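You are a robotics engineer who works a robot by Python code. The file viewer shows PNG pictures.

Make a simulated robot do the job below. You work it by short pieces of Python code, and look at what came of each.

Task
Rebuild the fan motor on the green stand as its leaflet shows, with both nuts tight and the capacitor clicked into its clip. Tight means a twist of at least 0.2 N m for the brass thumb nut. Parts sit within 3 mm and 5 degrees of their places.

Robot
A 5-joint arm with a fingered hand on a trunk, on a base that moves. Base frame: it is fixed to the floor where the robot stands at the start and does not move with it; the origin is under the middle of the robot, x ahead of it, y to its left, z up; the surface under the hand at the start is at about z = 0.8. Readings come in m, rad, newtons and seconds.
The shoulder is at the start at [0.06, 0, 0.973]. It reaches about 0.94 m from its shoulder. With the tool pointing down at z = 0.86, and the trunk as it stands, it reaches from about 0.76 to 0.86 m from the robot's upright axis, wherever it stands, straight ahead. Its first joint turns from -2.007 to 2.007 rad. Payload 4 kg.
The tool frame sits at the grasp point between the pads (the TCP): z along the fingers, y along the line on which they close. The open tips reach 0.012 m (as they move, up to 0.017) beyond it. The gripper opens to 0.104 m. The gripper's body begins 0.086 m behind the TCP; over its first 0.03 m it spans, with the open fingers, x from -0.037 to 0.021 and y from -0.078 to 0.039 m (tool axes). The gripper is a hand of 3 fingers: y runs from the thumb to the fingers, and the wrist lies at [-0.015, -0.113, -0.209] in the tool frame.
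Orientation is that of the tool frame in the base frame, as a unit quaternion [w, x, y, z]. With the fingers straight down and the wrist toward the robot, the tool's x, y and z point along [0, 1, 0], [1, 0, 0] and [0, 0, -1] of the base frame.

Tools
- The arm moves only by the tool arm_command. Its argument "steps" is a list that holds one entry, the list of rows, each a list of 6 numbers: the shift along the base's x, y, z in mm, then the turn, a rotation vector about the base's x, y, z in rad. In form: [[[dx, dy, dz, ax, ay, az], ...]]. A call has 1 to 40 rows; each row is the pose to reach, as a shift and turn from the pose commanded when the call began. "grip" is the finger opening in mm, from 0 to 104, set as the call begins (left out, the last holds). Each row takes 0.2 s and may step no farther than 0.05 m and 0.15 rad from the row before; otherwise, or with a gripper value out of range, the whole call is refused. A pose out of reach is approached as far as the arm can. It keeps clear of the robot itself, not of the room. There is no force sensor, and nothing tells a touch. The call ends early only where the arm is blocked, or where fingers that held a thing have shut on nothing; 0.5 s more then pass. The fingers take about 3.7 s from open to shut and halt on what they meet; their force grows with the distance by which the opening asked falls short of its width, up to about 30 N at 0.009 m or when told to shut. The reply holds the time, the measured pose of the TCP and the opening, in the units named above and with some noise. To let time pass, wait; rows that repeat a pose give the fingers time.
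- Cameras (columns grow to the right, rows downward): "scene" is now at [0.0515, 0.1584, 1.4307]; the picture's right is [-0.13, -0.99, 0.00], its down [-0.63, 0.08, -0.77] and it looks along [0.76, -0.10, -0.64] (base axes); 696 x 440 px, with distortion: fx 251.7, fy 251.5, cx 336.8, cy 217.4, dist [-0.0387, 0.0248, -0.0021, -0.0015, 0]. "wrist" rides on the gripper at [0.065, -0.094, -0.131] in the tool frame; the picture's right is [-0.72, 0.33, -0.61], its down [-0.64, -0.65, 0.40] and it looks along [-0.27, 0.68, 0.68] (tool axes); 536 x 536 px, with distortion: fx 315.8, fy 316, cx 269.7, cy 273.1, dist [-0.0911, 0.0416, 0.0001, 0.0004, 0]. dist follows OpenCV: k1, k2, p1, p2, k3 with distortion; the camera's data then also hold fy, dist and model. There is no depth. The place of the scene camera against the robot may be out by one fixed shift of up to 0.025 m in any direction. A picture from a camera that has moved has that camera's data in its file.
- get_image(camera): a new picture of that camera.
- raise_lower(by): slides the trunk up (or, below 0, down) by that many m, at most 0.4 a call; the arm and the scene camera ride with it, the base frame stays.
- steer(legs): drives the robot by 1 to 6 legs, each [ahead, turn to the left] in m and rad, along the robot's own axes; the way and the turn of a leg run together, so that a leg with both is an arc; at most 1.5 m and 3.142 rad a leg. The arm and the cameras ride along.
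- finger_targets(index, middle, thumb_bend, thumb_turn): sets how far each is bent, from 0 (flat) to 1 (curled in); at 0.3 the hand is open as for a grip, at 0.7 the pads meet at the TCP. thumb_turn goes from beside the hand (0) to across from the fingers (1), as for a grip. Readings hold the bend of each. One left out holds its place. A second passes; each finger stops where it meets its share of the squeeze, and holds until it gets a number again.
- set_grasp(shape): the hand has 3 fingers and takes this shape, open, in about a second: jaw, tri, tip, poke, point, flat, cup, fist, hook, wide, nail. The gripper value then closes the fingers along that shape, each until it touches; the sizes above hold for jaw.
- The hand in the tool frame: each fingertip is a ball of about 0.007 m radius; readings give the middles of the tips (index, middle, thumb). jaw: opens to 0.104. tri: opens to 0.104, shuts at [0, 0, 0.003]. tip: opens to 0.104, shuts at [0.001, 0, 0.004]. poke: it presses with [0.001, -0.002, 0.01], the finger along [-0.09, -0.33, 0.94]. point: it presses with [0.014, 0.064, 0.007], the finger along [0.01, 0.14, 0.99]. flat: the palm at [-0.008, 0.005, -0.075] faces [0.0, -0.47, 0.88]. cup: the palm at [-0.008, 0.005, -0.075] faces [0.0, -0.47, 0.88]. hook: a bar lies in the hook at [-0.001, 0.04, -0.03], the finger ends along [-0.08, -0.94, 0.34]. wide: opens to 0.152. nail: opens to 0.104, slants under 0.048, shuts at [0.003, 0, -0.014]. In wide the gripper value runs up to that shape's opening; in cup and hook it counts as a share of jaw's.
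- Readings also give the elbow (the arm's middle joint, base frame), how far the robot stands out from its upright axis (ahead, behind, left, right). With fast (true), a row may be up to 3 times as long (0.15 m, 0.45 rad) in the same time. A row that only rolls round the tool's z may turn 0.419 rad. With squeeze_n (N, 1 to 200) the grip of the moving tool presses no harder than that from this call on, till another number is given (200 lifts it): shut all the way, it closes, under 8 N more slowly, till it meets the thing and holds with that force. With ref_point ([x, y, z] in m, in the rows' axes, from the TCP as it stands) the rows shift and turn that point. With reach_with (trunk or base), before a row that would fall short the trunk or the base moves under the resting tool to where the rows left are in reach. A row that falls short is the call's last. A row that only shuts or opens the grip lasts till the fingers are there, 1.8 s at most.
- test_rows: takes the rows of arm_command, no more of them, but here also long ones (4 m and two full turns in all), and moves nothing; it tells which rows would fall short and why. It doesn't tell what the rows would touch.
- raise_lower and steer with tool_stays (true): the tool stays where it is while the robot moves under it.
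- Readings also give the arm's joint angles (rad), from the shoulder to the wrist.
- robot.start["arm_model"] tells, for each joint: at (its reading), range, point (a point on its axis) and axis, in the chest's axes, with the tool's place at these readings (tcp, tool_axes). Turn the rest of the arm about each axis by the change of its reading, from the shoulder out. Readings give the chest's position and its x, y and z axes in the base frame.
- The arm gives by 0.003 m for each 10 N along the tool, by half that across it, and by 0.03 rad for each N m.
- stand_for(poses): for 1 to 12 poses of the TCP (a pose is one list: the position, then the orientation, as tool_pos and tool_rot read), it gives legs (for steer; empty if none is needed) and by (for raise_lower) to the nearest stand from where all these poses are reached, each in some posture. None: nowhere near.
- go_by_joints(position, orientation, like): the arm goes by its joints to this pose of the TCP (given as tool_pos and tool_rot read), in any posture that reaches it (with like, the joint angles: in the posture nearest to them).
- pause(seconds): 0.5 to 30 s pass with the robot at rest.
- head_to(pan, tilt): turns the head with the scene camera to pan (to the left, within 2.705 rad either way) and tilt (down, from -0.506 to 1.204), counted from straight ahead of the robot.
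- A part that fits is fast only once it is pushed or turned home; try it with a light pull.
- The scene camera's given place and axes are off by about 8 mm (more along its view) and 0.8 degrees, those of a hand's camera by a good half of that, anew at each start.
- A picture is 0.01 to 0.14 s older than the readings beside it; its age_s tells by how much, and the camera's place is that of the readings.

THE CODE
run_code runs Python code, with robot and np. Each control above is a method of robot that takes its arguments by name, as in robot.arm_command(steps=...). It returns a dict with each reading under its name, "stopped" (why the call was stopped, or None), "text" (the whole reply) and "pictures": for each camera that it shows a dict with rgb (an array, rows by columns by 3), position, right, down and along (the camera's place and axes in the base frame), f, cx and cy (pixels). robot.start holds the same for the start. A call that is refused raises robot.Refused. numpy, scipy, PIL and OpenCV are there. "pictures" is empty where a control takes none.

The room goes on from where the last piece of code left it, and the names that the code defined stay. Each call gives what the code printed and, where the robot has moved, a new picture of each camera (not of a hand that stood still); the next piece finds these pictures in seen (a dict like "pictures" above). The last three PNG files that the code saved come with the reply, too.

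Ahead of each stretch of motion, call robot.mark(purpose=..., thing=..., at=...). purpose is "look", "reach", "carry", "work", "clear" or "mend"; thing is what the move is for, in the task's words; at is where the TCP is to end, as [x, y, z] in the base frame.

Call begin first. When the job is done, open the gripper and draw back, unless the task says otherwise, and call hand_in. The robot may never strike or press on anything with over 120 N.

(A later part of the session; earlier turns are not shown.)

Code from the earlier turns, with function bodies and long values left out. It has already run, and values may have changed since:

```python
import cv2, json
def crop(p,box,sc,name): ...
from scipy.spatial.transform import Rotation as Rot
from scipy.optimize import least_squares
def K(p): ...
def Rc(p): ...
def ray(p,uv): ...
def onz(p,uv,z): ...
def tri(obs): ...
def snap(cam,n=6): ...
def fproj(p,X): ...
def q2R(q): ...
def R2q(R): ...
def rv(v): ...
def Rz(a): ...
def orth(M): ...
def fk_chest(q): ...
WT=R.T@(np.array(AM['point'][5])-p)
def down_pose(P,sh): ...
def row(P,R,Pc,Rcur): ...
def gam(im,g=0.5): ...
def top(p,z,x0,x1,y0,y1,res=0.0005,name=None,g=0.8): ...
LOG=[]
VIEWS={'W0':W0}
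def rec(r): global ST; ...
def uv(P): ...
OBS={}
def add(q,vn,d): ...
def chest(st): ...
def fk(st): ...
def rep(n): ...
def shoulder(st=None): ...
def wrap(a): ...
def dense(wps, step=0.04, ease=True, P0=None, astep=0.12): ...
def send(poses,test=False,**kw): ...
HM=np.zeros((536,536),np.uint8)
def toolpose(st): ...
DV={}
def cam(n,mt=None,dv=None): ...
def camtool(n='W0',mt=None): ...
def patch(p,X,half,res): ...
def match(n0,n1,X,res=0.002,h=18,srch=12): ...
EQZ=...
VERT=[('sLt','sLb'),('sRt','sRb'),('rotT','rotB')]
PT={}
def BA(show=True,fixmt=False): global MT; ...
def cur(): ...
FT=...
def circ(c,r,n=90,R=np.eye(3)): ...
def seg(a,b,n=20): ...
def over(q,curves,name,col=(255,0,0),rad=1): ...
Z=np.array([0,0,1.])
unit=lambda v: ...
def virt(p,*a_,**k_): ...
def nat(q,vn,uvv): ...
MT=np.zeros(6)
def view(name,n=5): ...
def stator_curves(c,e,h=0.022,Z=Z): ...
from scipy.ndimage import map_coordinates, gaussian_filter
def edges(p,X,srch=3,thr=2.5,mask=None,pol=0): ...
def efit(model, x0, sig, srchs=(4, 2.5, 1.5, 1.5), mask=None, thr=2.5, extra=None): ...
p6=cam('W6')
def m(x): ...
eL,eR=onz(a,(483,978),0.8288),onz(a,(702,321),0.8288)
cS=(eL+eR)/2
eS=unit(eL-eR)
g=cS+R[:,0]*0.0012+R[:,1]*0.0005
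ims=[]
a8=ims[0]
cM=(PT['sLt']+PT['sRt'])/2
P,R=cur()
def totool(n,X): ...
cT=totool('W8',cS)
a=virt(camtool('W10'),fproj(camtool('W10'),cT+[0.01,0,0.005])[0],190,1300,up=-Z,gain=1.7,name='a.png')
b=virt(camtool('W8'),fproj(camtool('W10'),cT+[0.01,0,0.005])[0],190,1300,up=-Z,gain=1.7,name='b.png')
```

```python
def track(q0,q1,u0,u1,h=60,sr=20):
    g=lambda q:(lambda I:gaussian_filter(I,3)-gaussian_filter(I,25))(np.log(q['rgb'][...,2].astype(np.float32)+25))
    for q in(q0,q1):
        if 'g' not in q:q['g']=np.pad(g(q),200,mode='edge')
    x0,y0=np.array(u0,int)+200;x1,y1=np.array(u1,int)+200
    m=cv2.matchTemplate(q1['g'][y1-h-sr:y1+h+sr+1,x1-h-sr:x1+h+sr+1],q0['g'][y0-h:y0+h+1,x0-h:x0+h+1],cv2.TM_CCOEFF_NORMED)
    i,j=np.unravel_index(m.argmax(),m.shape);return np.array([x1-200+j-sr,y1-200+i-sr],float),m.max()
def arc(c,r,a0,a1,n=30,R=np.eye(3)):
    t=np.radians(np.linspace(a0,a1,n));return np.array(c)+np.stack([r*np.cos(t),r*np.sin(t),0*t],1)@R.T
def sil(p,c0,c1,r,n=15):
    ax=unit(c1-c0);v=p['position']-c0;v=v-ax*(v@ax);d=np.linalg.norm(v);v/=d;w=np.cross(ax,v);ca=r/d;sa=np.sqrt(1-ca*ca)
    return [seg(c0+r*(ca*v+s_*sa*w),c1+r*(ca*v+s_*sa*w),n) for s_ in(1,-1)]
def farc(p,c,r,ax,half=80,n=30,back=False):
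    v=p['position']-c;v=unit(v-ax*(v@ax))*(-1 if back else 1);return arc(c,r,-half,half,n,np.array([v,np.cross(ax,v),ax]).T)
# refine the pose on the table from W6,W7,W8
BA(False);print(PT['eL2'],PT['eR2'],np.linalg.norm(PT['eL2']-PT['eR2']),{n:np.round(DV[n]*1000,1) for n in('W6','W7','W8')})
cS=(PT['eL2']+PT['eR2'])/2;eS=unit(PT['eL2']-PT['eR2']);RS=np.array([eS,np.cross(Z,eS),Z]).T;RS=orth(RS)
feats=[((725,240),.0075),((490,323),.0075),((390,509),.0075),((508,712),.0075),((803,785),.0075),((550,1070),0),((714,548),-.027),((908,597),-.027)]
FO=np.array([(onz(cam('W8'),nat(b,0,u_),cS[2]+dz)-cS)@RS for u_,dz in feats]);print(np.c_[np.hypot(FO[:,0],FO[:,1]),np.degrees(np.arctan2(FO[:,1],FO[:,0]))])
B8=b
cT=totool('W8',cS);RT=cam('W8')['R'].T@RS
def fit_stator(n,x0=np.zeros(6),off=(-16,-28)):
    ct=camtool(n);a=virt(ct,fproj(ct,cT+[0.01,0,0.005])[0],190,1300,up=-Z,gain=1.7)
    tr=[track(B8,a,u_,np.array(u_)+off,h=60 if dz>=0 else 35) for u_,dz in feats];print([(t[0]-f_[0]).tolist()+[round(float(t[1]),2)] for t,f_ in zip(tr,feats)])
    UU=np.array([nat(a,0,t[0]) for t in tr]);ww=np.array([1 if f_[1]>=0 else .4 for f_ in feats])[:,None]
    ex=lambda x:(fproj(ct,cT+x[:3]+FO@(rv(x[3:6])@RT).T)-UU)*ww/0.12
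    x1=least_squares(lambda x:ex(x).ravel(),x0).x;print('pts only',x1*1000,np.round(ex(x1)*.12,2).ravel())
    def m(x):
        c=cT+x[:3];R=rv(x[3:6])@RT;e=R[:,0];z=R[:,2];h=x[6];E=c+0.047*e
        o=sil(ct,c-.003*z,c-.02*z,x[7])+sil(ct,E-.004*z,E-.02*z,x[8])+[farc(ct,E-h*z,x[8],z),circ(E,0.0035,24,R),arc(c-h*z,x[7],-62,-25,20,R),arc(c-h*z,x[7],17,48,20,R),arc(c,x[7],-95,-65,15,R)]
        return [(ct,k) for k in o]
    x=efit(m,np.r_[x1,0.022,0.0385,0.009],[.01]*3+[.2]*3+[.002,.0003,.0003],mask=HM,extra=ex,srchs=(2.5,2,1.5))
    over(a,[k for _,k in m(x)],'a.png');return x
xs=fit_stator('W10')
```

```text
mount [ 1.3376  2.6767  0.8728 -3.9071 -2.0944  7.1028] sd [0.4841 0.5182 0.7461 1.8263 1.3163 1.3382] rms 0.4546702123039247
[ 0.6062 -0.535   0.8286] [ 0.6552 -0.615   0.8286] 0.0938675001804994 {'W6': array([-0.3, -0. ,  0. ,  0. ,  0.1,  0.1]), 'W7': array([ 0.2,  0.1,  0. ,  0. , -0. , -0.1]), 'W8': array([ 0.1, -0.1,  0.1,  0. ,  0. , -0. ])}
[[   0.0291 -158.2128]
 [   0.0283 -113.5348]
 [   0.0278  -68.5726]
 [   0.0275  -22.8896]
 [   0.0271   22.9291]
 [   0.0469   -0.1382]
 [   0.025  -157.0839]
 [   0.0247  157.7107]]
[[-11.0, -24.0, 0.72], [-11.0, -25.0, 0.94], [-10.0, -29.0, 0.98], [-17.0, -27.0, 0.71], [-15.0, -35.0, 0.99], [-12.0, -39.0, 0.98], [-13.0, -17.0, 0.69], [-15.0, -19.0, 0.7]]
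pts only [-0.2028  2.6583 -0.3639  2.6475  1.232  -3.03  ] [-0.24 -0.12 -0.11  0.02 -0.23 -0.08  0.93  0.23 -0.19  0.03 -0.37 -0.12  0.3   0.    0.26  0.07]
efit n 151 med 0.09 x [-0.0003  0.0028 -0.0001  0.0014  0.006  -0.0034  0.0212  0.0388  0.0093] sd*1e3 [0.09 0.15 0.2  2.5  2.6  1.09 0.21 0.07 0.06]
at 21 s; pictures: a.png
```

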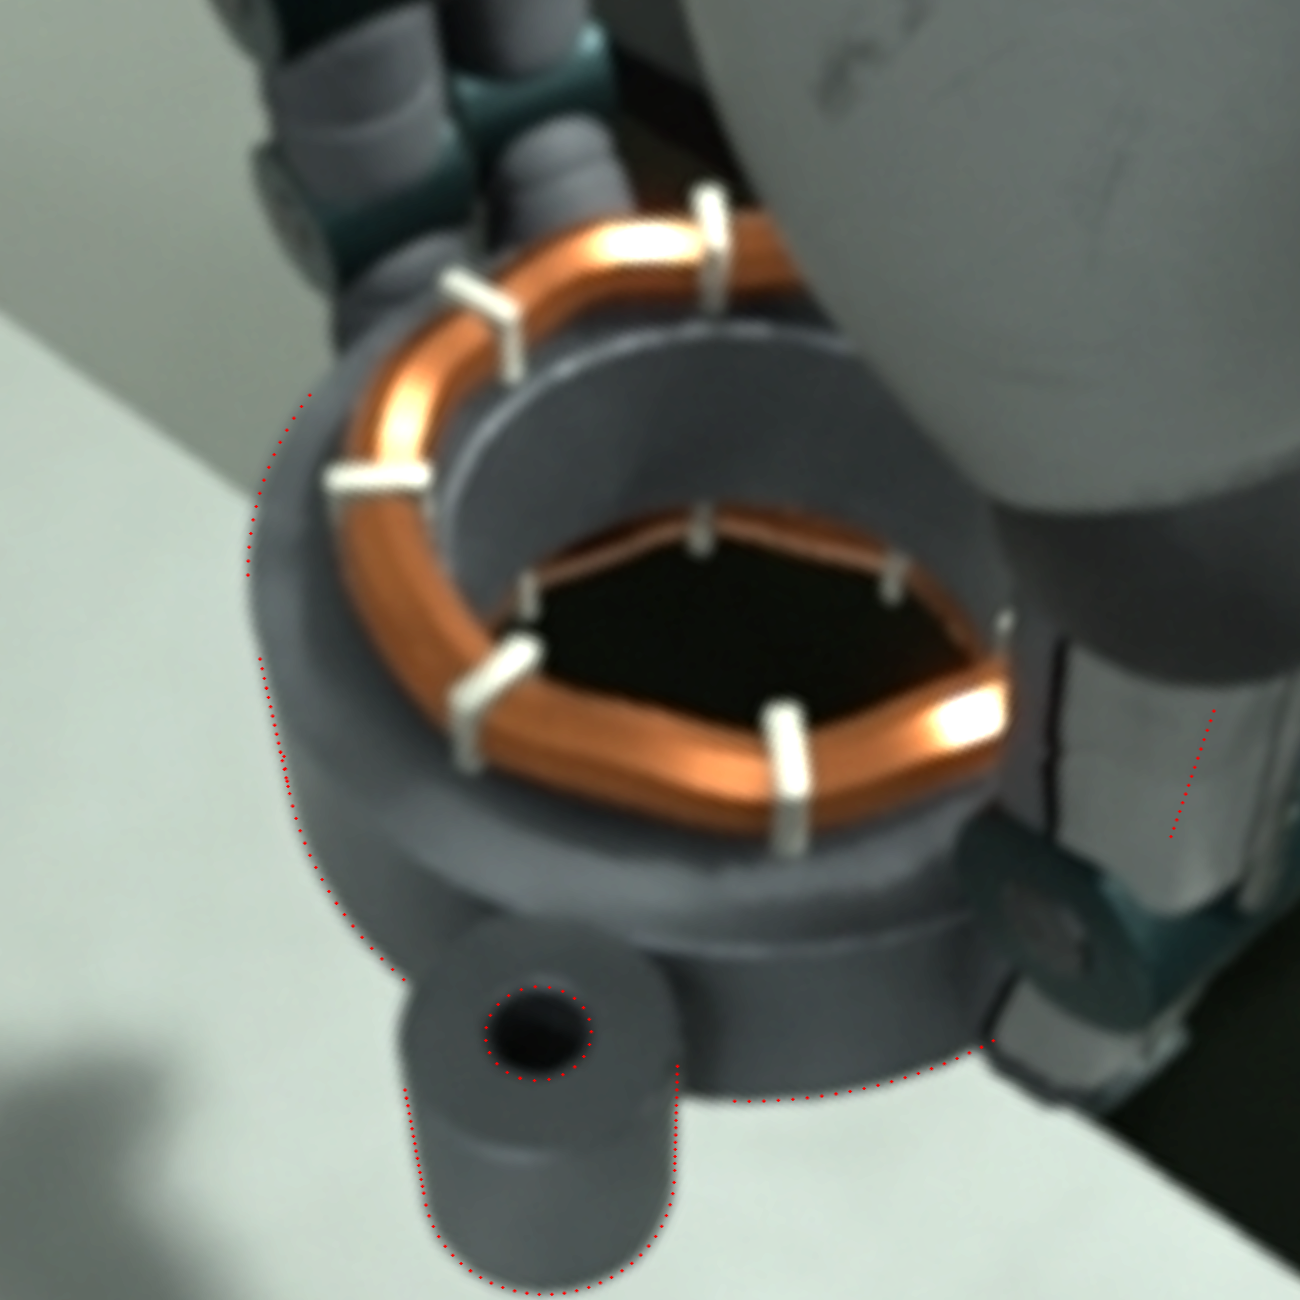

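```python
AX=np.array([0,0.6018,0.7986])
def inhand(x): return cT+x[:3],rv(x[3:6])@RT
def tool_for(cw,Rw,ci,Ri): R=Rw@Ri.T;return cw-R@ci,R
def infeas(P,R,sh=None):
    sh=shoulder() if sh is None else sh
    w=P+R@WT-sh;n=unit(np.cross(Z,w));return (R@AX)@n
def drive_for(P,R):
    from scipy.optimize import brentq
    h=chest(ST)[1][:,0];sh=shoulder();d=brentq(lambda d:infeas(P,R,sh+d*h),-1,1);return d,uv(sh+d*h),np.linalg.norm((P-sh-d*h)[:2])
cM=(PT['sLt']+PT['sRt'])/2;eM=unit((PT['sLt']+PT['sLb']-PT['sRt']-PT['sRb'])*[1,1,0]);RM=np.array([eM,np.cross(Z,eM),Z]).T
print(cM,np.degrees(np.arctan2(-eM[0],eM[1])))
Pg,Rg=tool_for(cM+0.0215*Z,RM,*inhand(xs));d,a_,b_=drive_for(Pg,Rg);print(Pg,d,a_,b_)
r=rec(robot.steer(legs=[[d,0]]));print(drive_for(Pg,Rg));view('W11');
```

```text
[ 0.641  -0.3123  0.9094] 7.960296617778102
[ 0.641  -0.3101  0.9272] -0.593719114535706 [-0.0001  0.0752] 0.7561228897208092
t 24.6 stop None pos [0.5585, 0.0176, 0.9568] rot [0.0, 0.751, 0.66, -0.002] w 0.0705 base [-0.0182, 0.1361, -1.449] chest [-0.0148, 0.138, 0.973] q [-1.314, 0.258, 0.0, 1.773, 0.0, 0.466, -0.005]
(0.005942129656246675, array([0.0028, 0.0728]), np.float64(0.7523414200250806))
at 25 s; pictures: scene, wrist
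```

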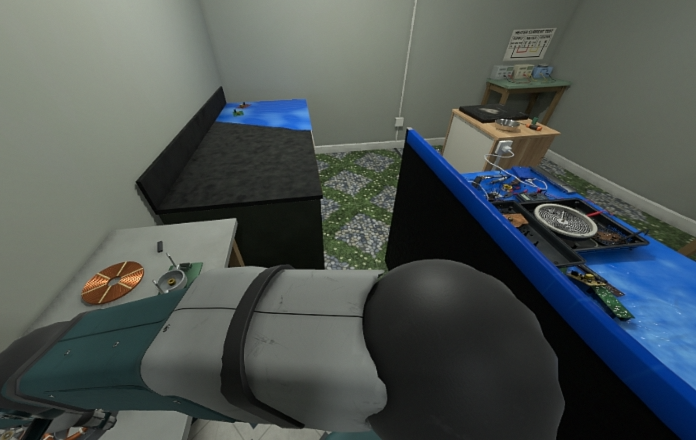

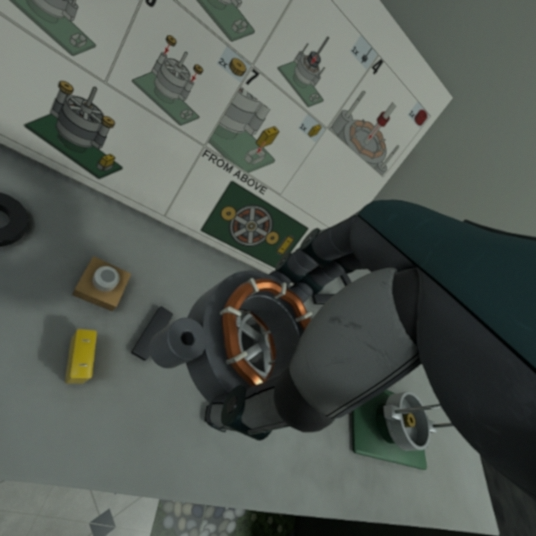

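```python
def feas(P,R,ref=None,wy=1.0):
    # smallest turn (about ref) that the five joints can take; wy weights yaw against tilt
    ref=P.copy() if ref is None else np.array(ref)
    for _ in range(5):
        f0=infeas(P,R);J=np.array([(infeas(ref+rv(e*1e-5)@(P-ref),rv(e*1e-5)@R)-f0)/1e-5 for e in np.eye(3)])
        Wt=np.array([1,1,wy]);w=-f0*Wt*J/(J@(Wt*J));P=ref+rv(w)@(P-ref);R=rv(w)@R
    return P,R
def path(wps,step=0.04,ease=True,astep=0.11,start=None):
    W=[start or cur()]+[(np.array(w[0],float),w[1]) if isinstance(w,tuple) else (np.array(w,float),down_pose(w,shoulder())[0]) for w in wps]
    L=np.r_[0,np.cumsum([max(np.linalg.norm(b[0]-a[0])/step,Rot.from_matrix(b[1]@a[1].T).magnitude()/astep,1e-6) for a,b in zip(W[:-1],W[1:])])]
    n=max(1,int(np.ceil(L[-1])));w=np.ones(n)
    if ease and n>=2:w=np.r_[0.35,0.7,np.ones(n-2),0.65,0.3]
    out=[]
    for s_ in np.cumsum(w)/w.sum()*L[-1]:
        i=min(np.searchsorted(L,s_-1e-9)-1,len(W)-2);t=(s_-L[i])/(L[i+1]-L[i]);a,b=W[i],W[i+1]
        out.append(feas(a[0]+t*(b[0]-a[0]),rv(t*Rot.from_matrix(b[1]@a[1].T).as_rotvec())@a[1]))
    return out
pp=path([(Pg+0.028*Z+[-0.004,0.015,0],Rg),(Pg+0.022*Z,Rg)]);send(pp,test=True);send(pp)
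view('W12',8);print(ST['fingertips'])
xs=fit_stator('W12',xs[:6])
def stand_curves(p,c,e,zb=0.8497,zt=0.9094):
    c=np.array([c[0],c[1],zb]);o=[circ(c,0.039),circ(c,0.035)]
    for s_ in(1,-1):
        b=c+s_*0.047*e;o+=sil(p,b,b+(zt-zb)*Z,0.0025,25)+[circ(b+(zt-zb)*Z,0.0025,12)]
    return o+[np.array([PT[k] for k in PT if k[:2]!='fl'])]
b=virt(cam('W12'),fproj(cam('W12'),cM-0.03*Z)[0],260,1400,gain=1.7);over(b,stand_curves(b,cM,eM),'b.png');
```

```text
every row is in reach
fingertips at the last pose, as now bent (base frame): [[0.679, -0.328, 0.946], [0.67, -0.341, 0.946], [0.604, -0.287, 0.947]]
t 27.3 stop None pos [0.6397, -0.3102, 0.9486] rot [0.001, 0.872, 0.489, -0.004] w 0.0696 base [-0.0181, 0.1356, -1.447] chest [-0.0175, 0.1358, 0.9731] q [-0.89, 0.887, 0.0, 0.789, 0.0, 0.822, -0.012]
  err [-1.6828 -0.6028 -2.1794] [0.0008 0.0022 0.0021] bend [0.43, 0.43, 0.45, 1.0]
[[0.0066, 0.0419, 0.0036], [-0.0115, 0.0421, 0.0042], [-0.0009, -0.0413, 0.0027]]
[[-8.0, -19.0, 0.65], [-6.0, -26.0, 0.73], [-8.0, -34.0, 0.95], [-13.0, -35.0, 0.89], [-15.0, -28.0, 0.81], [-14.0, -46.0, 0.97], [-9.0, -46.0, 0.23], [-36.0, -8.0, 0.67]]
pts only [ -1.0054   4.0975   1.7708 -29.6401  25.7686   1.4933] [-0.03 -0.21  0.25 -0.1   0.12  0.34  0.23  0.53  0.06 -0.43 -0.42 -0.14 -1.42 -0.15  0.95  0.16]
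efit n 134 med 0.2 x [-0.0012  0.0043  0.002  -0.0237  0.0169  0.0008  0.0228  0.0391  0.0096] sd*1e3 [0.18 0.32 0.41 5.03 3.94 1.29 0.37 0.11 0.1 ]
at 27 s; pictures: scene, wrist, a.png, b.png
```

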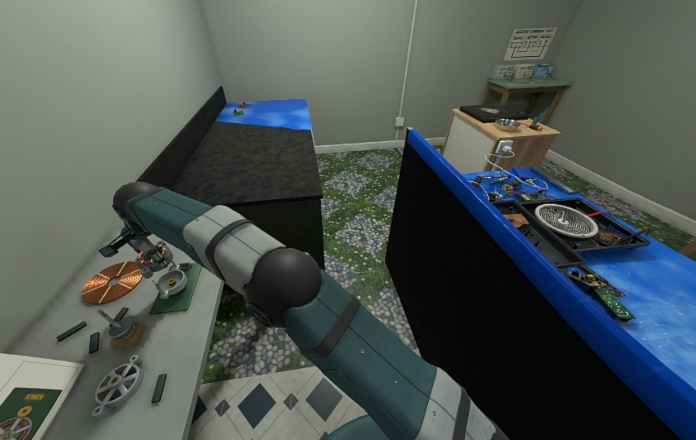

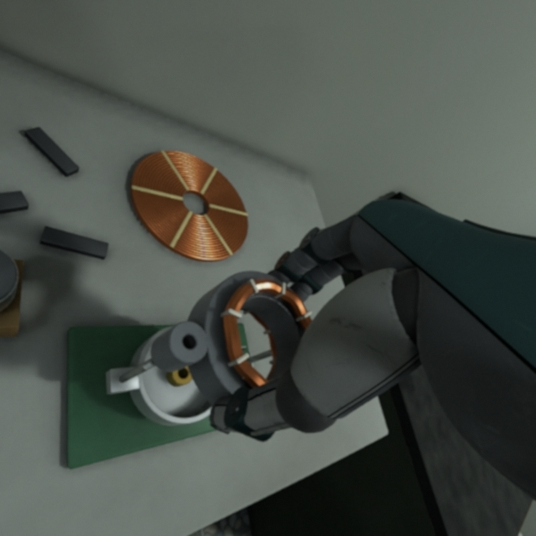

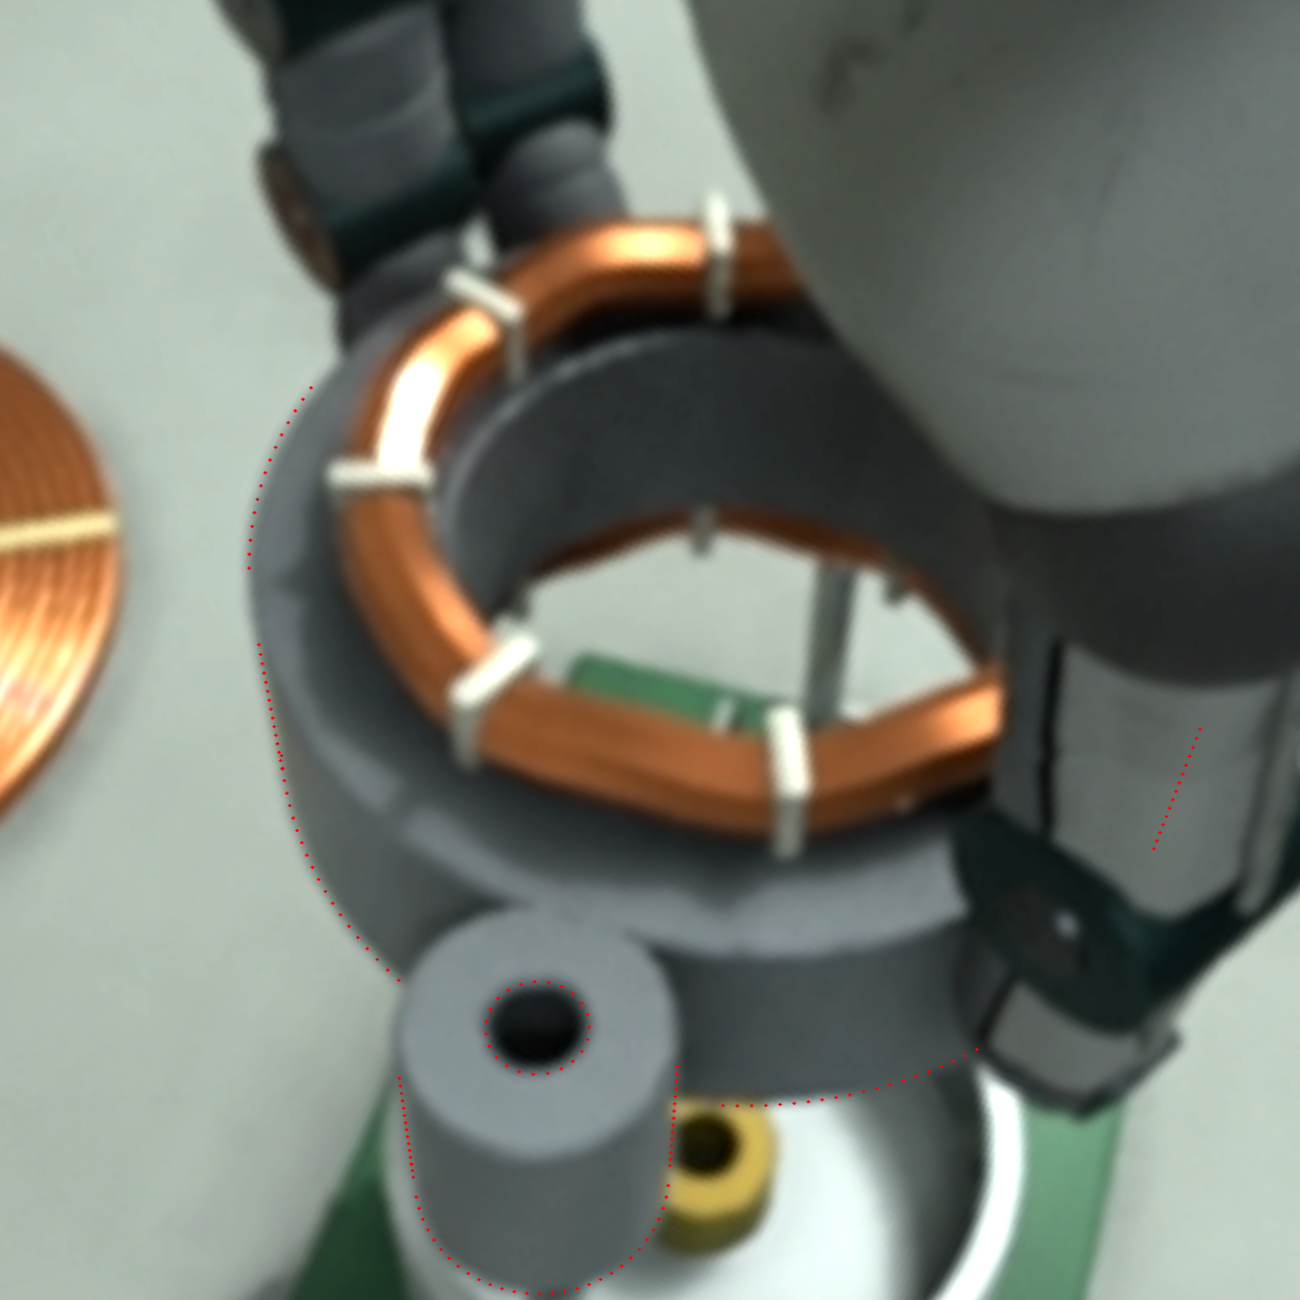

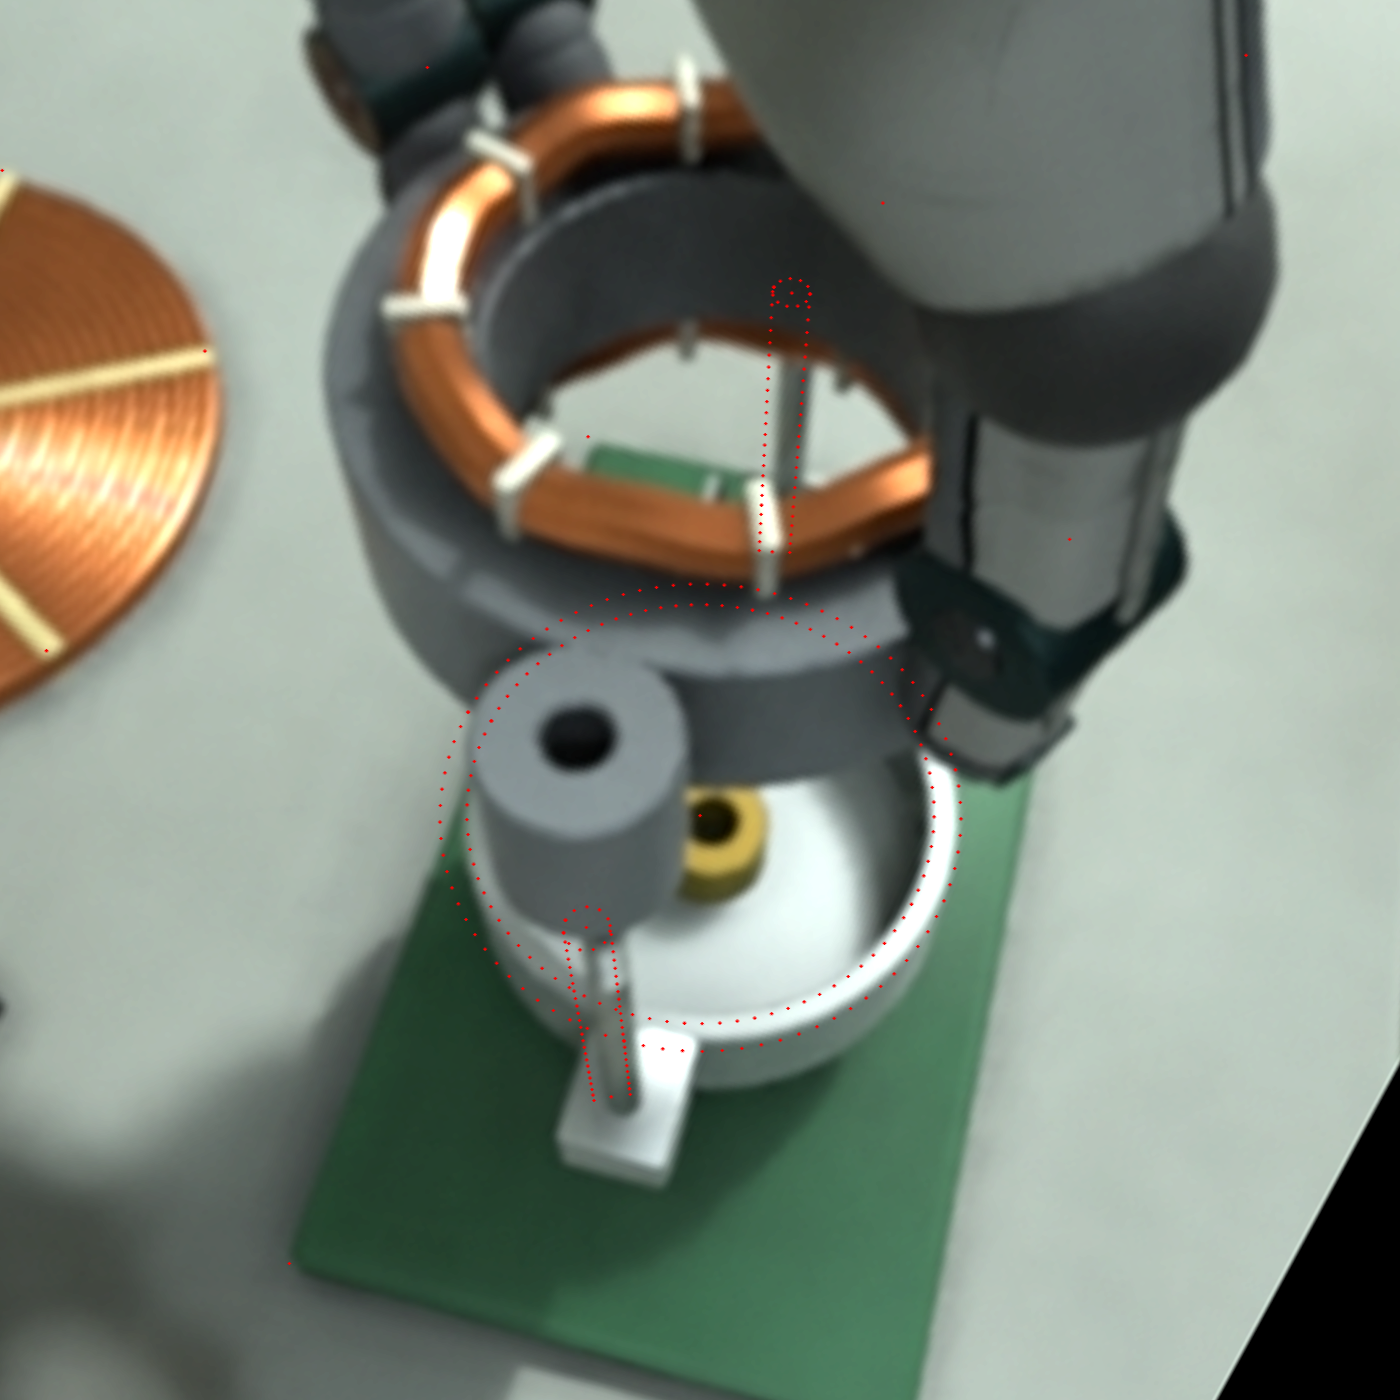

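```python
for st in LOG[-4:]:print(st['chest position'],st['chest axes'],st['elbow'])
rep('W11');rep('W12')
add(b,'W12',dict(bush=(713,820),sLb=(622,1102),cBR=(594,443),kB=(213,357),kC=(55,654)))
c=virt(cam('W12'),(130,195),250,1200,gain=1.6,name='a.png')
d=virt(cam('W11'),(405,425),130,1000,gain=1.6);over(d,stand_curves(d,cM,eM),'b.png');
```

```text
[0.0563, -0.4549, 0.9735] [[0.1249, -0.9922, 0.0], [0.9922, 0.1249, -0.0002], [0.0002, 0.0, 1.0]] [0.2465, -0.5398, 1.2631]
[0.0567, -0.455, 0.9735] [[0.1249, -0.9922, -0.0001], [0.9922, 0.1249, -0.0006], [0.0006, 0.0, 1.0]] [0.1872, -0.5297, 1.292]
[-0.0148, 0.138, 0.973] [[0.1222, -0.9925, 0.0007], [0.9925, 0.1222, -0.0006], [0.0005, 0.0008, 1.0]] [0.1131, 0.0634, 1.2926]
[-0.0175, 0.1358, 0.9731] [[0.1231, -0.9924, -0.0003], [0.9924, 0.1231, -0.0007], [0.0007, -0.0003, 1.0]] [0.2322, -0.0744, 1.1606]
W11 cam in tool [ 0.0653 -0.0952 -0.133 ] [-0.6788  0.8346  2.3467] tool in chest [ 0.1895  0.5543 -0.016 ] meas-fk [-0.001   0.0007 -0.0013] [0.001  0.0011 0.0016]
W12 cam in tool [ 0.0656 -0.0932 -0.1327] [-0.6769  0.8356  2.346 ] tool in chest [ 0.5235  0.5973 -0.0239] meas-fk [0.0005 0.001  0.0001] [-0.0009 -0.0002 -0.0007]
at 27 s; pictures: a.png, b.png
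```

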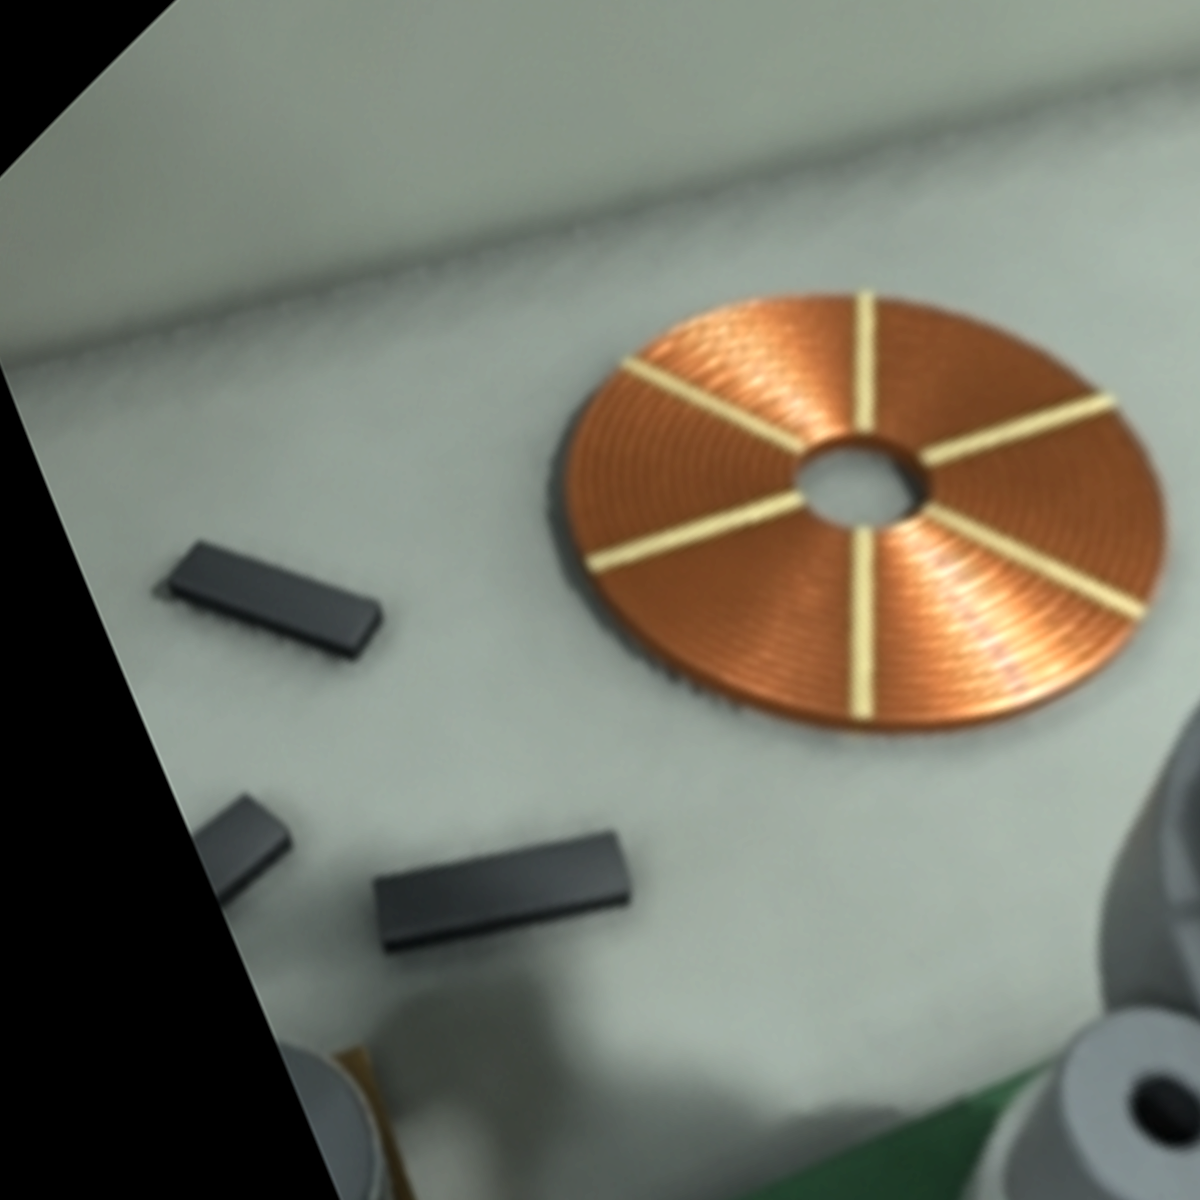

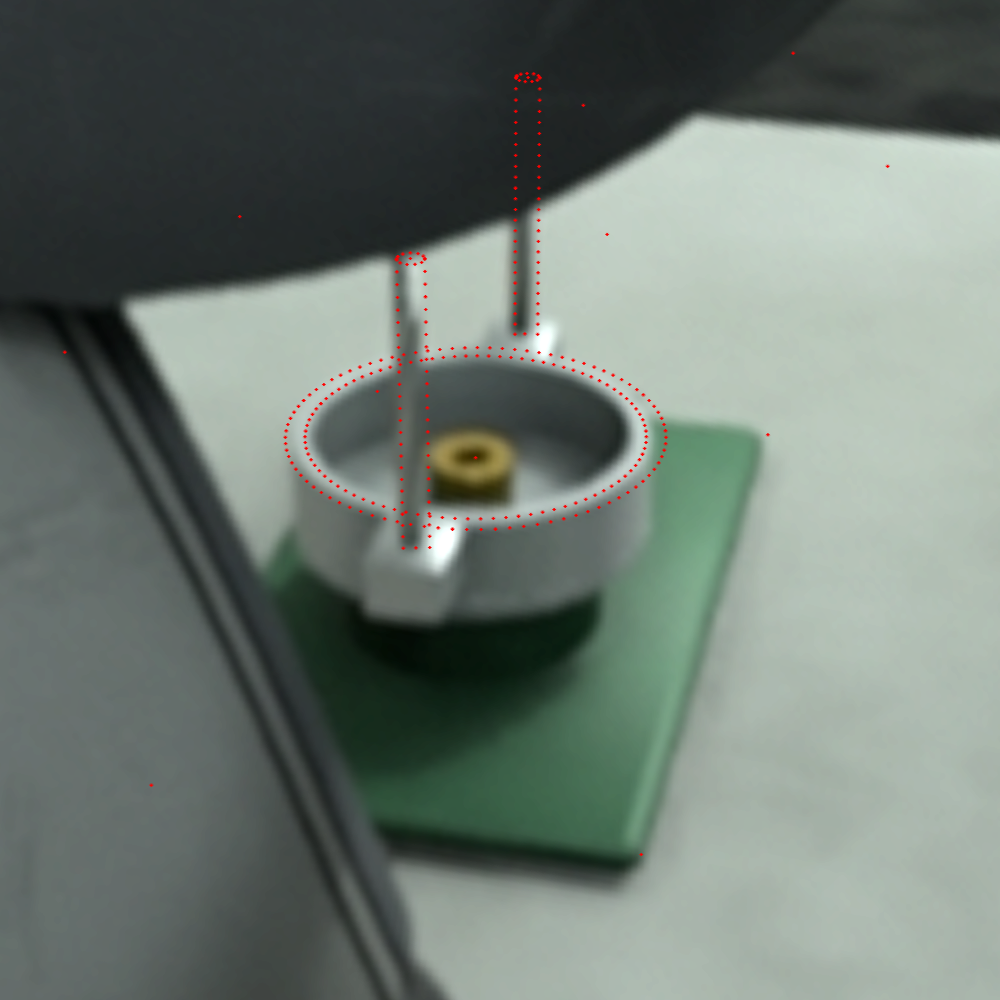

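```python
add(c,'W12',dict(kA=(867,292),kB=(1114,399),kC=(1143,613),kD=(862,718),kE=(587,565),kF=(623,361),bar2=(274,595)))
add(d,'W11',dict(bush=(471,457),sLb=(412,546),sRb=(520,331)))
def toolpose(st):
    Pf,Rf=fk(st);Pf=Pf+np.array([0,0.0004,-0.0015]);P=np.array(st['tool_pos']);R=q2R(st['tool_rot'])
    return Pf+0.55*(P-Pf), rv(0.3*Rot.from_matrix(R@Rf.T).as_rotvec())@Rf
for p in VIEWS.values():p.pop('tp',None)
import inspect
LINES=[]  # (view, native uv, top name, bottom name): pixel lies on that line
LINES+=[('W12',nat(b,0,(793,380)),'sRt','sRb'),('W12',nat(b,0,(789,465)),'sRt','sRb'),('W12',nat(b,0,(606,960)),'sLt','sLb'),('W11',nat(d,0,(406,290)),'sLt','sLb'),('W11',nat(d,0,(521,230)),'sRt','sRb')]
MID=[('bush','sLb','sRb')]
def BA(show=True,fixmt=False):
    global MT
    keys=[k for k,o in OBS.items() if len(o)>1 or any(k in g for g in EQZ)]
    vs=sorted({n for k in keys for n in OBS[k]})
    for k in keys:
        if k not in PT:
            o=OBS[k];PT[k]=tri([(cam(n),u_) for n,u_ in o.items()])[0] if len(o)>1 else onz(cam(list(o)[0]),list(o.values())[0],0.83)
    idx={k:i for i,k in enumerate(keys)}
    per={n:([idx[k] for k in keys if n in OBS[k]],np.array([OBS[k][n] for k in keys if n in OBS[k]]),np.array([[0.8 if k in('cFL','cFR','cBL','cBR') else .35] for k in keys if n in OBS[k]])) for n in vs}
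    mt0=MT.copy()
    def f(x):
        mt=x[:6];dv=x[6:6+6*len(vs)].reshape(-1,6);X=x[6+6*len(vs):].reshape(-1,3);r=[mt[:3]/0.003,mt[3:]/0.006];C={}
        if fixmt: r.append((mt-mt0)/1e-5)
        for n,d in zip(vs,dv):
            C[n]=cam(n,mt,d);r+=[((fproj(C[n],X[per[n][0]])-per[n][1])/per[n][2]).ravel(),d[:3]/0.0007,d[3:]/0.0012]
        ct=camtool('W0',mt)
        for Y,u_ in FT:r.append((fproj(ct,Y)[0]-u_)/1.0)
        r.append(np.array([X[idx[k],2] for k in keys if k[:2]=='fl'])/0.002)
        for g in EQZ:
            z=np.array([X[idx[k],2] for k in g if k in idx]);r.append((z-z.mean())/0.0002)
        for a_,b_ in VERT:r.append((X[idx[a_],:2]-X[idx[b_],:2])/0.0002)
        for m_,a_,b_ in MID:r.append((X[idx[m_],:2]-(X[idx[a_],:2]+X[idx[b_],:2])/2)/0.0002)
        for n,u_,a_,b_ in LINES:
            A,B=fproj(C[n],X[[idx[a_],idx[b_]]]);t=unit(B-A);r.append([(t[0]*(u_-A)[1]-t[1]*(u_-A)[0])/0.3])
        return np.concatenate(r)
    x0=np.r_[MT,np.concatenate([DV.get(n,np.zeros(6)) for n in vs]),np.concatenate([PT[k] for k in keys])]
    so=least_squares(f,x0,loss='soft_l1',f_scale=1.5,x_scale=0.001);x=so.x;MT=x[:6]
    for i,n in enumerate(vs):DV[n]=x[6+6*i:12+6*i]
    X=x[6+6*len(vs):].reshape(-1,3)
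    for k in keys:PT[k]=X[idx[k]]
    cov=np.linalg.inv(so.jac.T@so.jac)
    print('mount',MT*1000,'sd',np.sqrt(np.diag(cov))[:6]*1000,'rms',np.sqrt(np.mean(so.fun**2)))
    if show:
        for n in vs:print(n,np.round(DV[n]*1000,2))
        for k in keys:
            if k[:2]!='fl':print(k,PT[k],{n:np.round(fproj(cam(n),PT[k])[0]-u_,1).tolist() for n,u_ in OBS[k].items() if np.abs(fproj(cam(n),PT[k])[0]-u_).max()>0.6})
BA()
cS=(PT['eL2']+PT['eR2'])/2;eS=unit(PT['eL2']-PT['eR2']);RS=orth(np.array([eS,np.cross(Z,eS),Z]).T)
cT=totool('W8',cS);RT=cam('W8')['R'].T@RS
feats=[(f_[0],0.0085 if f_[1]>0 else f_[1]) for f_ in feats]
FO=np.array([(onz(cam('W8'),nat(B8,0,u_),cS[2]+dz)-cS)@RS for u_,dz in feats]);print(np.hypot(FO[:,0],FO[:,1]))
cM=(PT['sLt']+PT['sRt'])/2;eM=unit((PT['sLt']+PT['sLb']-PT['sRt']-PT['sRb'])*[1,1,0]);RM=np.array([eM,np.cross(Z,eM),Z]).T
print(cM,np.degrees(np.arctan2(-eM[0],eM[1])),np.linalg.norm(PT['sLt']-PT['sRt']),np.linalg.norm(PT['eL2']-PT['eR2']))
```

```text
mount [ 1.5455  2.4967  0.5583 -3.7936 -1.9181  7.5899] sd [0.4988 0.5739 0.7976 1.9929 1.3957 1.5842] rms 0.425120031326523
W0 [ 0.28 -0.19  0.12  0.16 -0.04  0.  ]
W1 [-0.02  0.25  0.52 -1.22  0.13 -0.11]
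W11 [-0.41 -0.15 -0.01  0.01  0.08 -0.49]
W12 [ 1.19  0.13  0.15 -0.02 -0.62 -0.05]
W3 [-0.4  -0.15 -0.67 -0.02 -0.18  0.06]
W4 [-0.18  0.   -0.02  0.6   0.45  0.32]
W5b [-0.11  0.11 -0.35 -0.07  0.35  0.1 ]
W6 [-0.45  0.28  0.    0.03  0.05  0.01]
W7 [ 0.37  0.17  0.08  0.03 -0.03 -0.05]
W8 [ 0.06 -0.48  0.16  0.02  0.01  0.03]
sLt [ 0.6341 -0.2653  0.9102] {}
sRt [ 0.6473 -0.3583  0.9101] {}
sLb [ 0.6341 -0.2651  0.8506] {}
sRb [ 0.6474 -0.3582  0.8507] {'W4': [-0.1, 0.7]}
bush [ 0.6406 -0.3118  0.8446] {}
cFL [ 0.5822 -0.2474  0.805 ] {'W0': [-0.6, -0.6], 'W3': [0.9, 0.3]}
cFR [ 0.605  -0.4139  0.805 ] {}
earL [ 0.6633 -0.4615  0.8295] {}
kA [ 0.9161 -0.3709  0.8065] {}
kB [ 0.8561 -0.4175  0.8065] {}
kC [ 0.7862 -0.389   0.8065] {}
kD [ 0.7749 -0.3134  0.8066] {}
kE [ 0.8352 -0.2666  0.8064] {}
kF [ 0.9054 -0.2953  0.8065] {}
earR [ 0.7005 -0.5479  0.8295] {}
cBR [ 0.7031 -0.4003  0.8049] {}
bar1 [ 0.7842 -0.4863  0.8057] {}
cBL [ 0.6775 -0.2334  0.805 ] {}
rotT [ 0.6901 -0.1733  0.9297] {}
rotB [ 0.6901 -0.1733  0.8548] {}
blk [ 0.6616 -0.1529  0.8285] {}
bar2 [ 0.8459 -0.1922  0.8058] {}
eL2 [ 0.6063 -0.5346  0.8295] {}
eR2 [ 0.6554 -0.6147  0.8295] {}
[0.028  0.0276 0.0277 0.0281 0.0278 0.0469 0.025  0.0247]
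[ 0.6407 -0.3118  0.9102] 8.094151385626034 0.09401239652281908 0.09395453805773978
at 27 s; pictures: none, as the robot has not moved
```

```python
def sm(ct,x,sz):
    c=cT+x[:3];R=rv(x[3:6])@RT;e=R[:,0];z=R[:,2];h,r1,r2,r3=sz;E=c+0.047*e
    o=sil(ct,c-.003*z,c-.02*z,r1)[1:]+sil(ct,E-.004*z,E-.02*z,r2)+[farc(ct,E-h*z,r2,z),circ(E,r3,24,R),arc(c-h*z,r1,-62,-25,20,R),arc(c-h*z,r1,17,45,20,R),arc(c-.0004*z,r1,-95,-65,15,R)]
    return [(ct,k) for k in o]
NS=['W10','W11','W12'];CT=[camtool(n) for n in NS]
A10=virt(CT[0],fproj(CT[0],cT+[0.01,0,0.005])[0],190,1300,up=-Z,gain=1.7)
def trk(n):
    ct=camtool(n);a=virt(ct,fproj(ct,cT+[0.01,0,0.005])[0],190,1300,up=-Z,gain=1.7)
    g=fproj(a,cT+[0,0.0027,0]+FO[:6]@RT.T)
    tr=[track(B8,a,f_[0],np.round(u_),h=55,sr=16) for f_,u_ in zip(feats[:6],g)];print(n,[np.round(t[0]-u_).tolist()+[round(float(t[1]),2)] for t,u_ in zip(tr,g)])
    return np.array([nat(a,0,t[0]) for t in tr]),np.array([[0.15 if t[1]>.9 else 0.4] for t in tr])
TR=[trk(n) for n in NS]
def m(x): return sum([sm(ct,x[4+6*i:10+6*i],x[:4]) for i,ct in enumerate(CT)],[])
def ex(x): return np.concatenate([((fproj(ct,cT+x[4+6*i:7+6*i]+FO[:6]@(rv(x[7+6*i:10+6*i])@RT).T)-TR[i][0])/TR[i][1]).ravel() for i,ct in enumerate(CT)])
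x=efit(m,np.r_[.0212,.0388,.0093,.0035,[0,.0027,0,0,0,0]*3],np.r_[.001,.0003,.0003,.0003,[.001,.001,.001,.05,.05,.05]*3],mask=HM,extra=ex,srchs=(2.5,2,1.5))
SZ=x[:4];print(x[4:].reshape(3,6)*1000);xs=x[-6:]
def stator_err(n,xs):
    p=cam(n);ci,Ri=inhand(xs);c=p['P']+p['R']@ci;R=p['R']@Ri
    for s_,k in((1,'sLt'),(-1,'sRt')):print(k,'ear bottom - stud top (mm)',(c+s_*.047*R[:,0]-0.022*R[:,2]-(cM+s_*.047*eM))*1000)
    print('rot err',Rot.from_matrix(R@RM.T).as_rotvec())
stator_err('W12',xs)
```

```text
W10 [[2.0, -5.0, 0.73], [2.0, -4.0, 0.94], [4.0, -5.0, 0.98], [0.0, 0.0, 0.77], [5.0, -6.0, 0.99], [6.0, -7.0, 0.98]]
W11 [[10.0, 2.0, 0.65], [7.0, -5.0, 0.88], [3.0, -11.0, 0.96], [-11.0, -7.0, 0.91], [-12.0, 16.0, 0.52], [-16.0, -10.0, 0.91]]
W12 [[5.0, 1.0, 0.63], [7.0, -5.0, 0.75], [6.0, -9.0, 0.95], [3.0, -8.0, 0.9], [5.0, 1.0, 0.85], [5.0, -13.0, 0.97]]
efit n 389 med 0.13 x [ 0.0215  0.0389  0.0095  0.0032 -0.0006  0.0033  0.0003 -0.007   0.0046 -0.004  -0.0001  0.003   0.0008 -0.0103  0.0266  0.0324 -0.0005  0.003   0.0002
  0.0027  0.0207  0.0007] sd*1e3 [0.23 0.06 0.05 0.04 0.1  0.19 0.26 3.94 2.93 1.37 0.1  0.21 0.29 5.03 3.78 1.87 0.1  0.22 0.28 4.44 3.38 1.56]
[[ -0.5528   3.2782   0.3303  -7.0321   4.5958  -4.0038]
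 [ -0.0631   3.0183   0.7936 -10.2698  26.6133  32.4057]
 [ -0.5082   2.9816   0.1605   2.6565  20.6676   0.6734]]
sLt ear bottom - stud top (mm) [ 0.3305 -0.3826 20.043 ]
sRt ear bottom - stud top (mm) [-0.2921 -0.4632 18.9952]
rot err [ 0.0117 -0.0034 -0.0067]
at 27 s; pictures: none, as the robot has not moved
```

```python
def patchc(p,X,half,res):
    k=np.arange(half,-half-1,-1)*res;Yy,Xx=np.meshgrid(k,k)
    u_=fproj(p,np.stack([Xx.ravel()+X[0],Yy.ravel()+X[1],np.full(Xx.size,X[2])],1)).reshape(*Xx.shape,2).astype(np.float32)
    return np.log(cv2.remap(p['rgb'].astype(np.float32),u_[...,0],u_[...,1],cv2.INTER_CUBIC).clip(0)+12),u_
def feat(I):
    I=gaussian_filter(I,(1,1,0));return np.concatenate([np.gradient(I,axis=0),np.gradient(I,axis=1)],2)
def match2(p0,p1,X,h=14,sr=10,mask=None):
    res=np.linalg.norm(X-p1['position'])/p1['f']*0.6
    t,u0=patchc(p0,X,h,res);im,u1=patchc(p1,X,h+sr,res)
    for u_ in(u0,u1[sr:-sr,sr:-sr]):
        if u_.min()<1 or u_.max()>534:return None
        if mask is not None and mask[u_[...,1].astype(int),u_[...,0].astype(int)].any():return None
    t=feat(t);im=feat(im);one=np.ones(t.shape[:2],np.float32)
    m=sum(cv2.matchTemplate(np.ascontiguousarray(im[...,c]),np.ascontiguousarray(t[...,c]),cv2.TM_CCORR) for c in range(6))
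    m/=np.sqrt(cv2.matchTemplate((im**2).sum(2),one,cv2.TM_CCORR)*(t**2).sum())
    i,j=np.unravel_index(m.argmax(),m.shape)
    if m.max()<0.8 or min(i,j)==0 or max(i,j)==2*sr:return None
    g=np.array([m[i+1,j]-m[i-1,j],m[i,j+1]-m[i,j-1]])/2;xy=(m[i+1,j+1]+m[i-1,j-1]-m[i+1,j-1]-m[i-1,j+1])/4
    H=np.array([[m[i+1,j]+m[i-1,j]-2*m[i,j],xy],[xy,m[i,j+1]+m[i,j-1]-2*m[i,j]]]);d=np.array([i,j])-sr-np.clip(np.linalg.solve(H,g),-1,1)
    return fproj(p1,X-np.r_[d*res,0])[0],m.max()
def localize(n,refs,pts,mask=None,show=True):
    for it in range(2):
        X=[];Uu=[];nm=[]
        for k,Y in pts.items():
            ms=[m for m in(match2(cam(r_),cam(n),Y,mask=mask) for r_ in refs) if m]
            if ms:m=max(ms,key=lambda m:m[1]);X.append(Y);Uu.append(m[0]);nm.append(k)
        X=np.array(X);Uu=np.array(Uu)
        so=least_squares(lambda d:np.r_[((fproj(cam(n,None,d),X)-Uu)/0.2).ravel(),d[:3]/0.001,d[3:]/0.0015],np.zeros(6),loss='cauchy',f_scale=2,x_scale=.001);DV[n]=so.x
    res=np.linalg.norm(so.fun[:-6].reshape(-1,2),axis=1)*.2
    if show:print(n,'dv',np.round(so.x*1000,2),len(nm),'pts, med',np.round(np.median(res),2),'bad',[k for k,r_ in zip(nm,res) if r_>.6])
LM={k:PT[k] for k in('kA','kB','kC','kD','kE','kF','cFL','cBL','cFR','cBR','bush')}
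LM.update(kc=np.mean([PT['k'+x] for x in 'ABCDEF'],0))
for k,(u_,z_) in dict(b2a=((185,560),.8058),b2b=((365,625),.8058),b3a=((382,905),.8058),b3b=((620,865),.8058)).items():LM[k]=onz(cam('W12'),nat(c,0,u_),z_)
for k,(u_,z_) in dict(lug1=((560,1137),.8505),lug2=((668,1165),.8505),lug3=((694,1040),.8505)).items():LM[k]=onz(cam('W12'),nat(b,0,u_),z_)
def here(n): p=cam(n);return p['P'],p['R']
def send(poses,test=False,frm=None,**kw):
    Pc,Rcur=frm or cur()
    rows=[[float(x) for x in row(P,R,Pc,Rcur)] for P,R in poses]
    if test: return print(robot.test_rows(steps=[rows])['text'])
    r=rec(robot.arm_command(steps=[rows],**kw))
    Pn,Rn=cur();print('  err',(Pn-poses[-1][0])*1000,Rot.from_matrix(Rn@poses[-1][1].T).as_rotvec(),'bend',ST['bend'])
    if r['stopped']:print(r['text'])
    return r
def go(n,wps,step=0.04,ease=True,**kw):
    f=feas(*here(n)) if n else feas(*cur());return send(path(wps,step,ease,start=f),frm=f,**kw)
def refit(n,x0):
    ct=camtool(n);T=trk(n)
    return efit(lambda x:sm(ct,x,SZ),x0,[.001]*3+[.03]*3,mask=HM,extra=lambda x:(fproj(ct,cT+x[:3]+FO[:6]@(rv(x[3:6])@RT).T)-T[0])/T[1],srchs=(2.5,2,1.5))
SM=HM.copy();cv2.fillPoly(SM,[np.array([(146,340),(185,305),(215,275),(270,262),(300,350),(215,410),(185,375),(155,376)])],1)
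Pg,Rg=feas(*tool_for(cM+0.022*Z,RM,*inhand(xs)),ref=cM,wy=0.3)
go('W12',[(Pg+0.003*Z,Rg)],0.01)
view('W13',6);localize('W13',['W12'],LM,SM);xs=refit('W13',xs);stator_err('W13',xs)
```

```text
t 29.1 stop None pos [0.6405, -0.3089, 0.9342] rot [0.005, 0.87, 0.493, -0.006] w 0.0696 base [-0.0181, 0.1356, -1.447] chest [-0.0176, 0.1357, 0.9731] q [-0.89, 0.88, 0.0, 0.845, 0.0, 0.768, -0.023]
  err [-1.1521  0.0732  1.7234] [-0.0033  0.0007  0.0005] bend [0.43, 0.43, 0.45, 1.0]
W13 dv [ 1.    0.37 -0.56  0.19 -0.09  1.39] 15 pts, med 0.13 bad []
W13 [[6.0, 1.0, 0.63], [7.0, -5.0, 0.77], [6.0, -9.0, 0.95], [4.0, -8.0, 0.88], [3.0, -7.0, 0.8], [5.0, -13.0, 0.97]]
efit n 129 med 0.12 x [-0.0006  0.0031  0.0004  0.0003  0.0231  0.001 ] sd*1e3 [0.06 0.12 0.21 3.18 2.84 1.45]
sLt ear bottom - stud top (mm) [-0.1745  0.2836  4.1166]
sRt ear bottom - stud top (mm) [0.1309 0.3281 3.8017]
rot err [ 0.0044 -0.0068  0.0033]
at 29 s; pictures: scene, wrist
```

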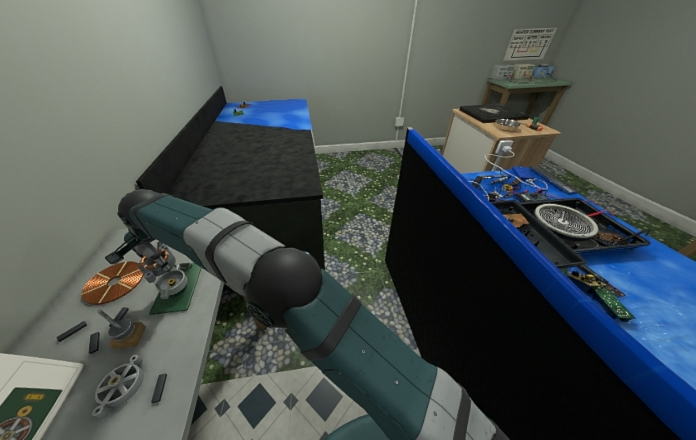

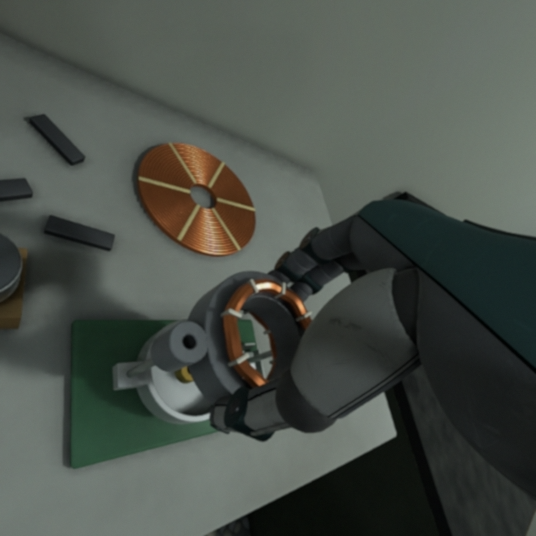

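```python
P,R=here('W13');go('W13',[(P+[0,-0.0002,-0.011],R)],0.004,ease=False)
view('W14',5);localize('W14',['W12','W13'],LM,SM);xs=refit('W14',xs);stator_err('W14',xs)
```

```text
t 30.0 stop None pos [0.6404, -0.3101, 0.9218] rot [0.005, 0.87, 0.493, -0.006] w 0.0698 base [-0.0181, 0.1356, -1.447] chest [-0.0175, 0.1357, 0.9731] q [-0.89, 0.885, 0.0, 0.869, 0.0, 0.74, -0.024]
  err [-1.0037 -0.8602 -0.6435] [-0.0012  0.0017 -0.0017] bend [0.43, 0.43, 0.45, 0.99]
W14 dv [ 0.6   0.39  0.36 -0.03 -0.7   0.7 ] 15 pts, med 0.12 bad []
W14 [[6.0, 3.0, 0.65], [6.0, -4.0, 0.76], [5.0, -10.0, 0.95], [0.0, -7.0, 0.87], [3.0, 16.0, 0.68], [1.0, -13.0, 0.96]]
efit n 121 med 0.16 x [-0.0004  0.0031  0.0005 -0.0013  0.0278  0.0053] sd*1e3 [0.07 0.13 0.22 3.47 3.04 1.5 ]
sLt ear bottom - stud top (mm) [-0.2519 -0.1729 -7.1448]
sRt ear bottom - stud top (mm) [-0.3577 -0.1862 -7.702 ]
rot err [ 0.0074 -0.0102 -0.0012]
at 30 s; pictures: scene, wrist
```

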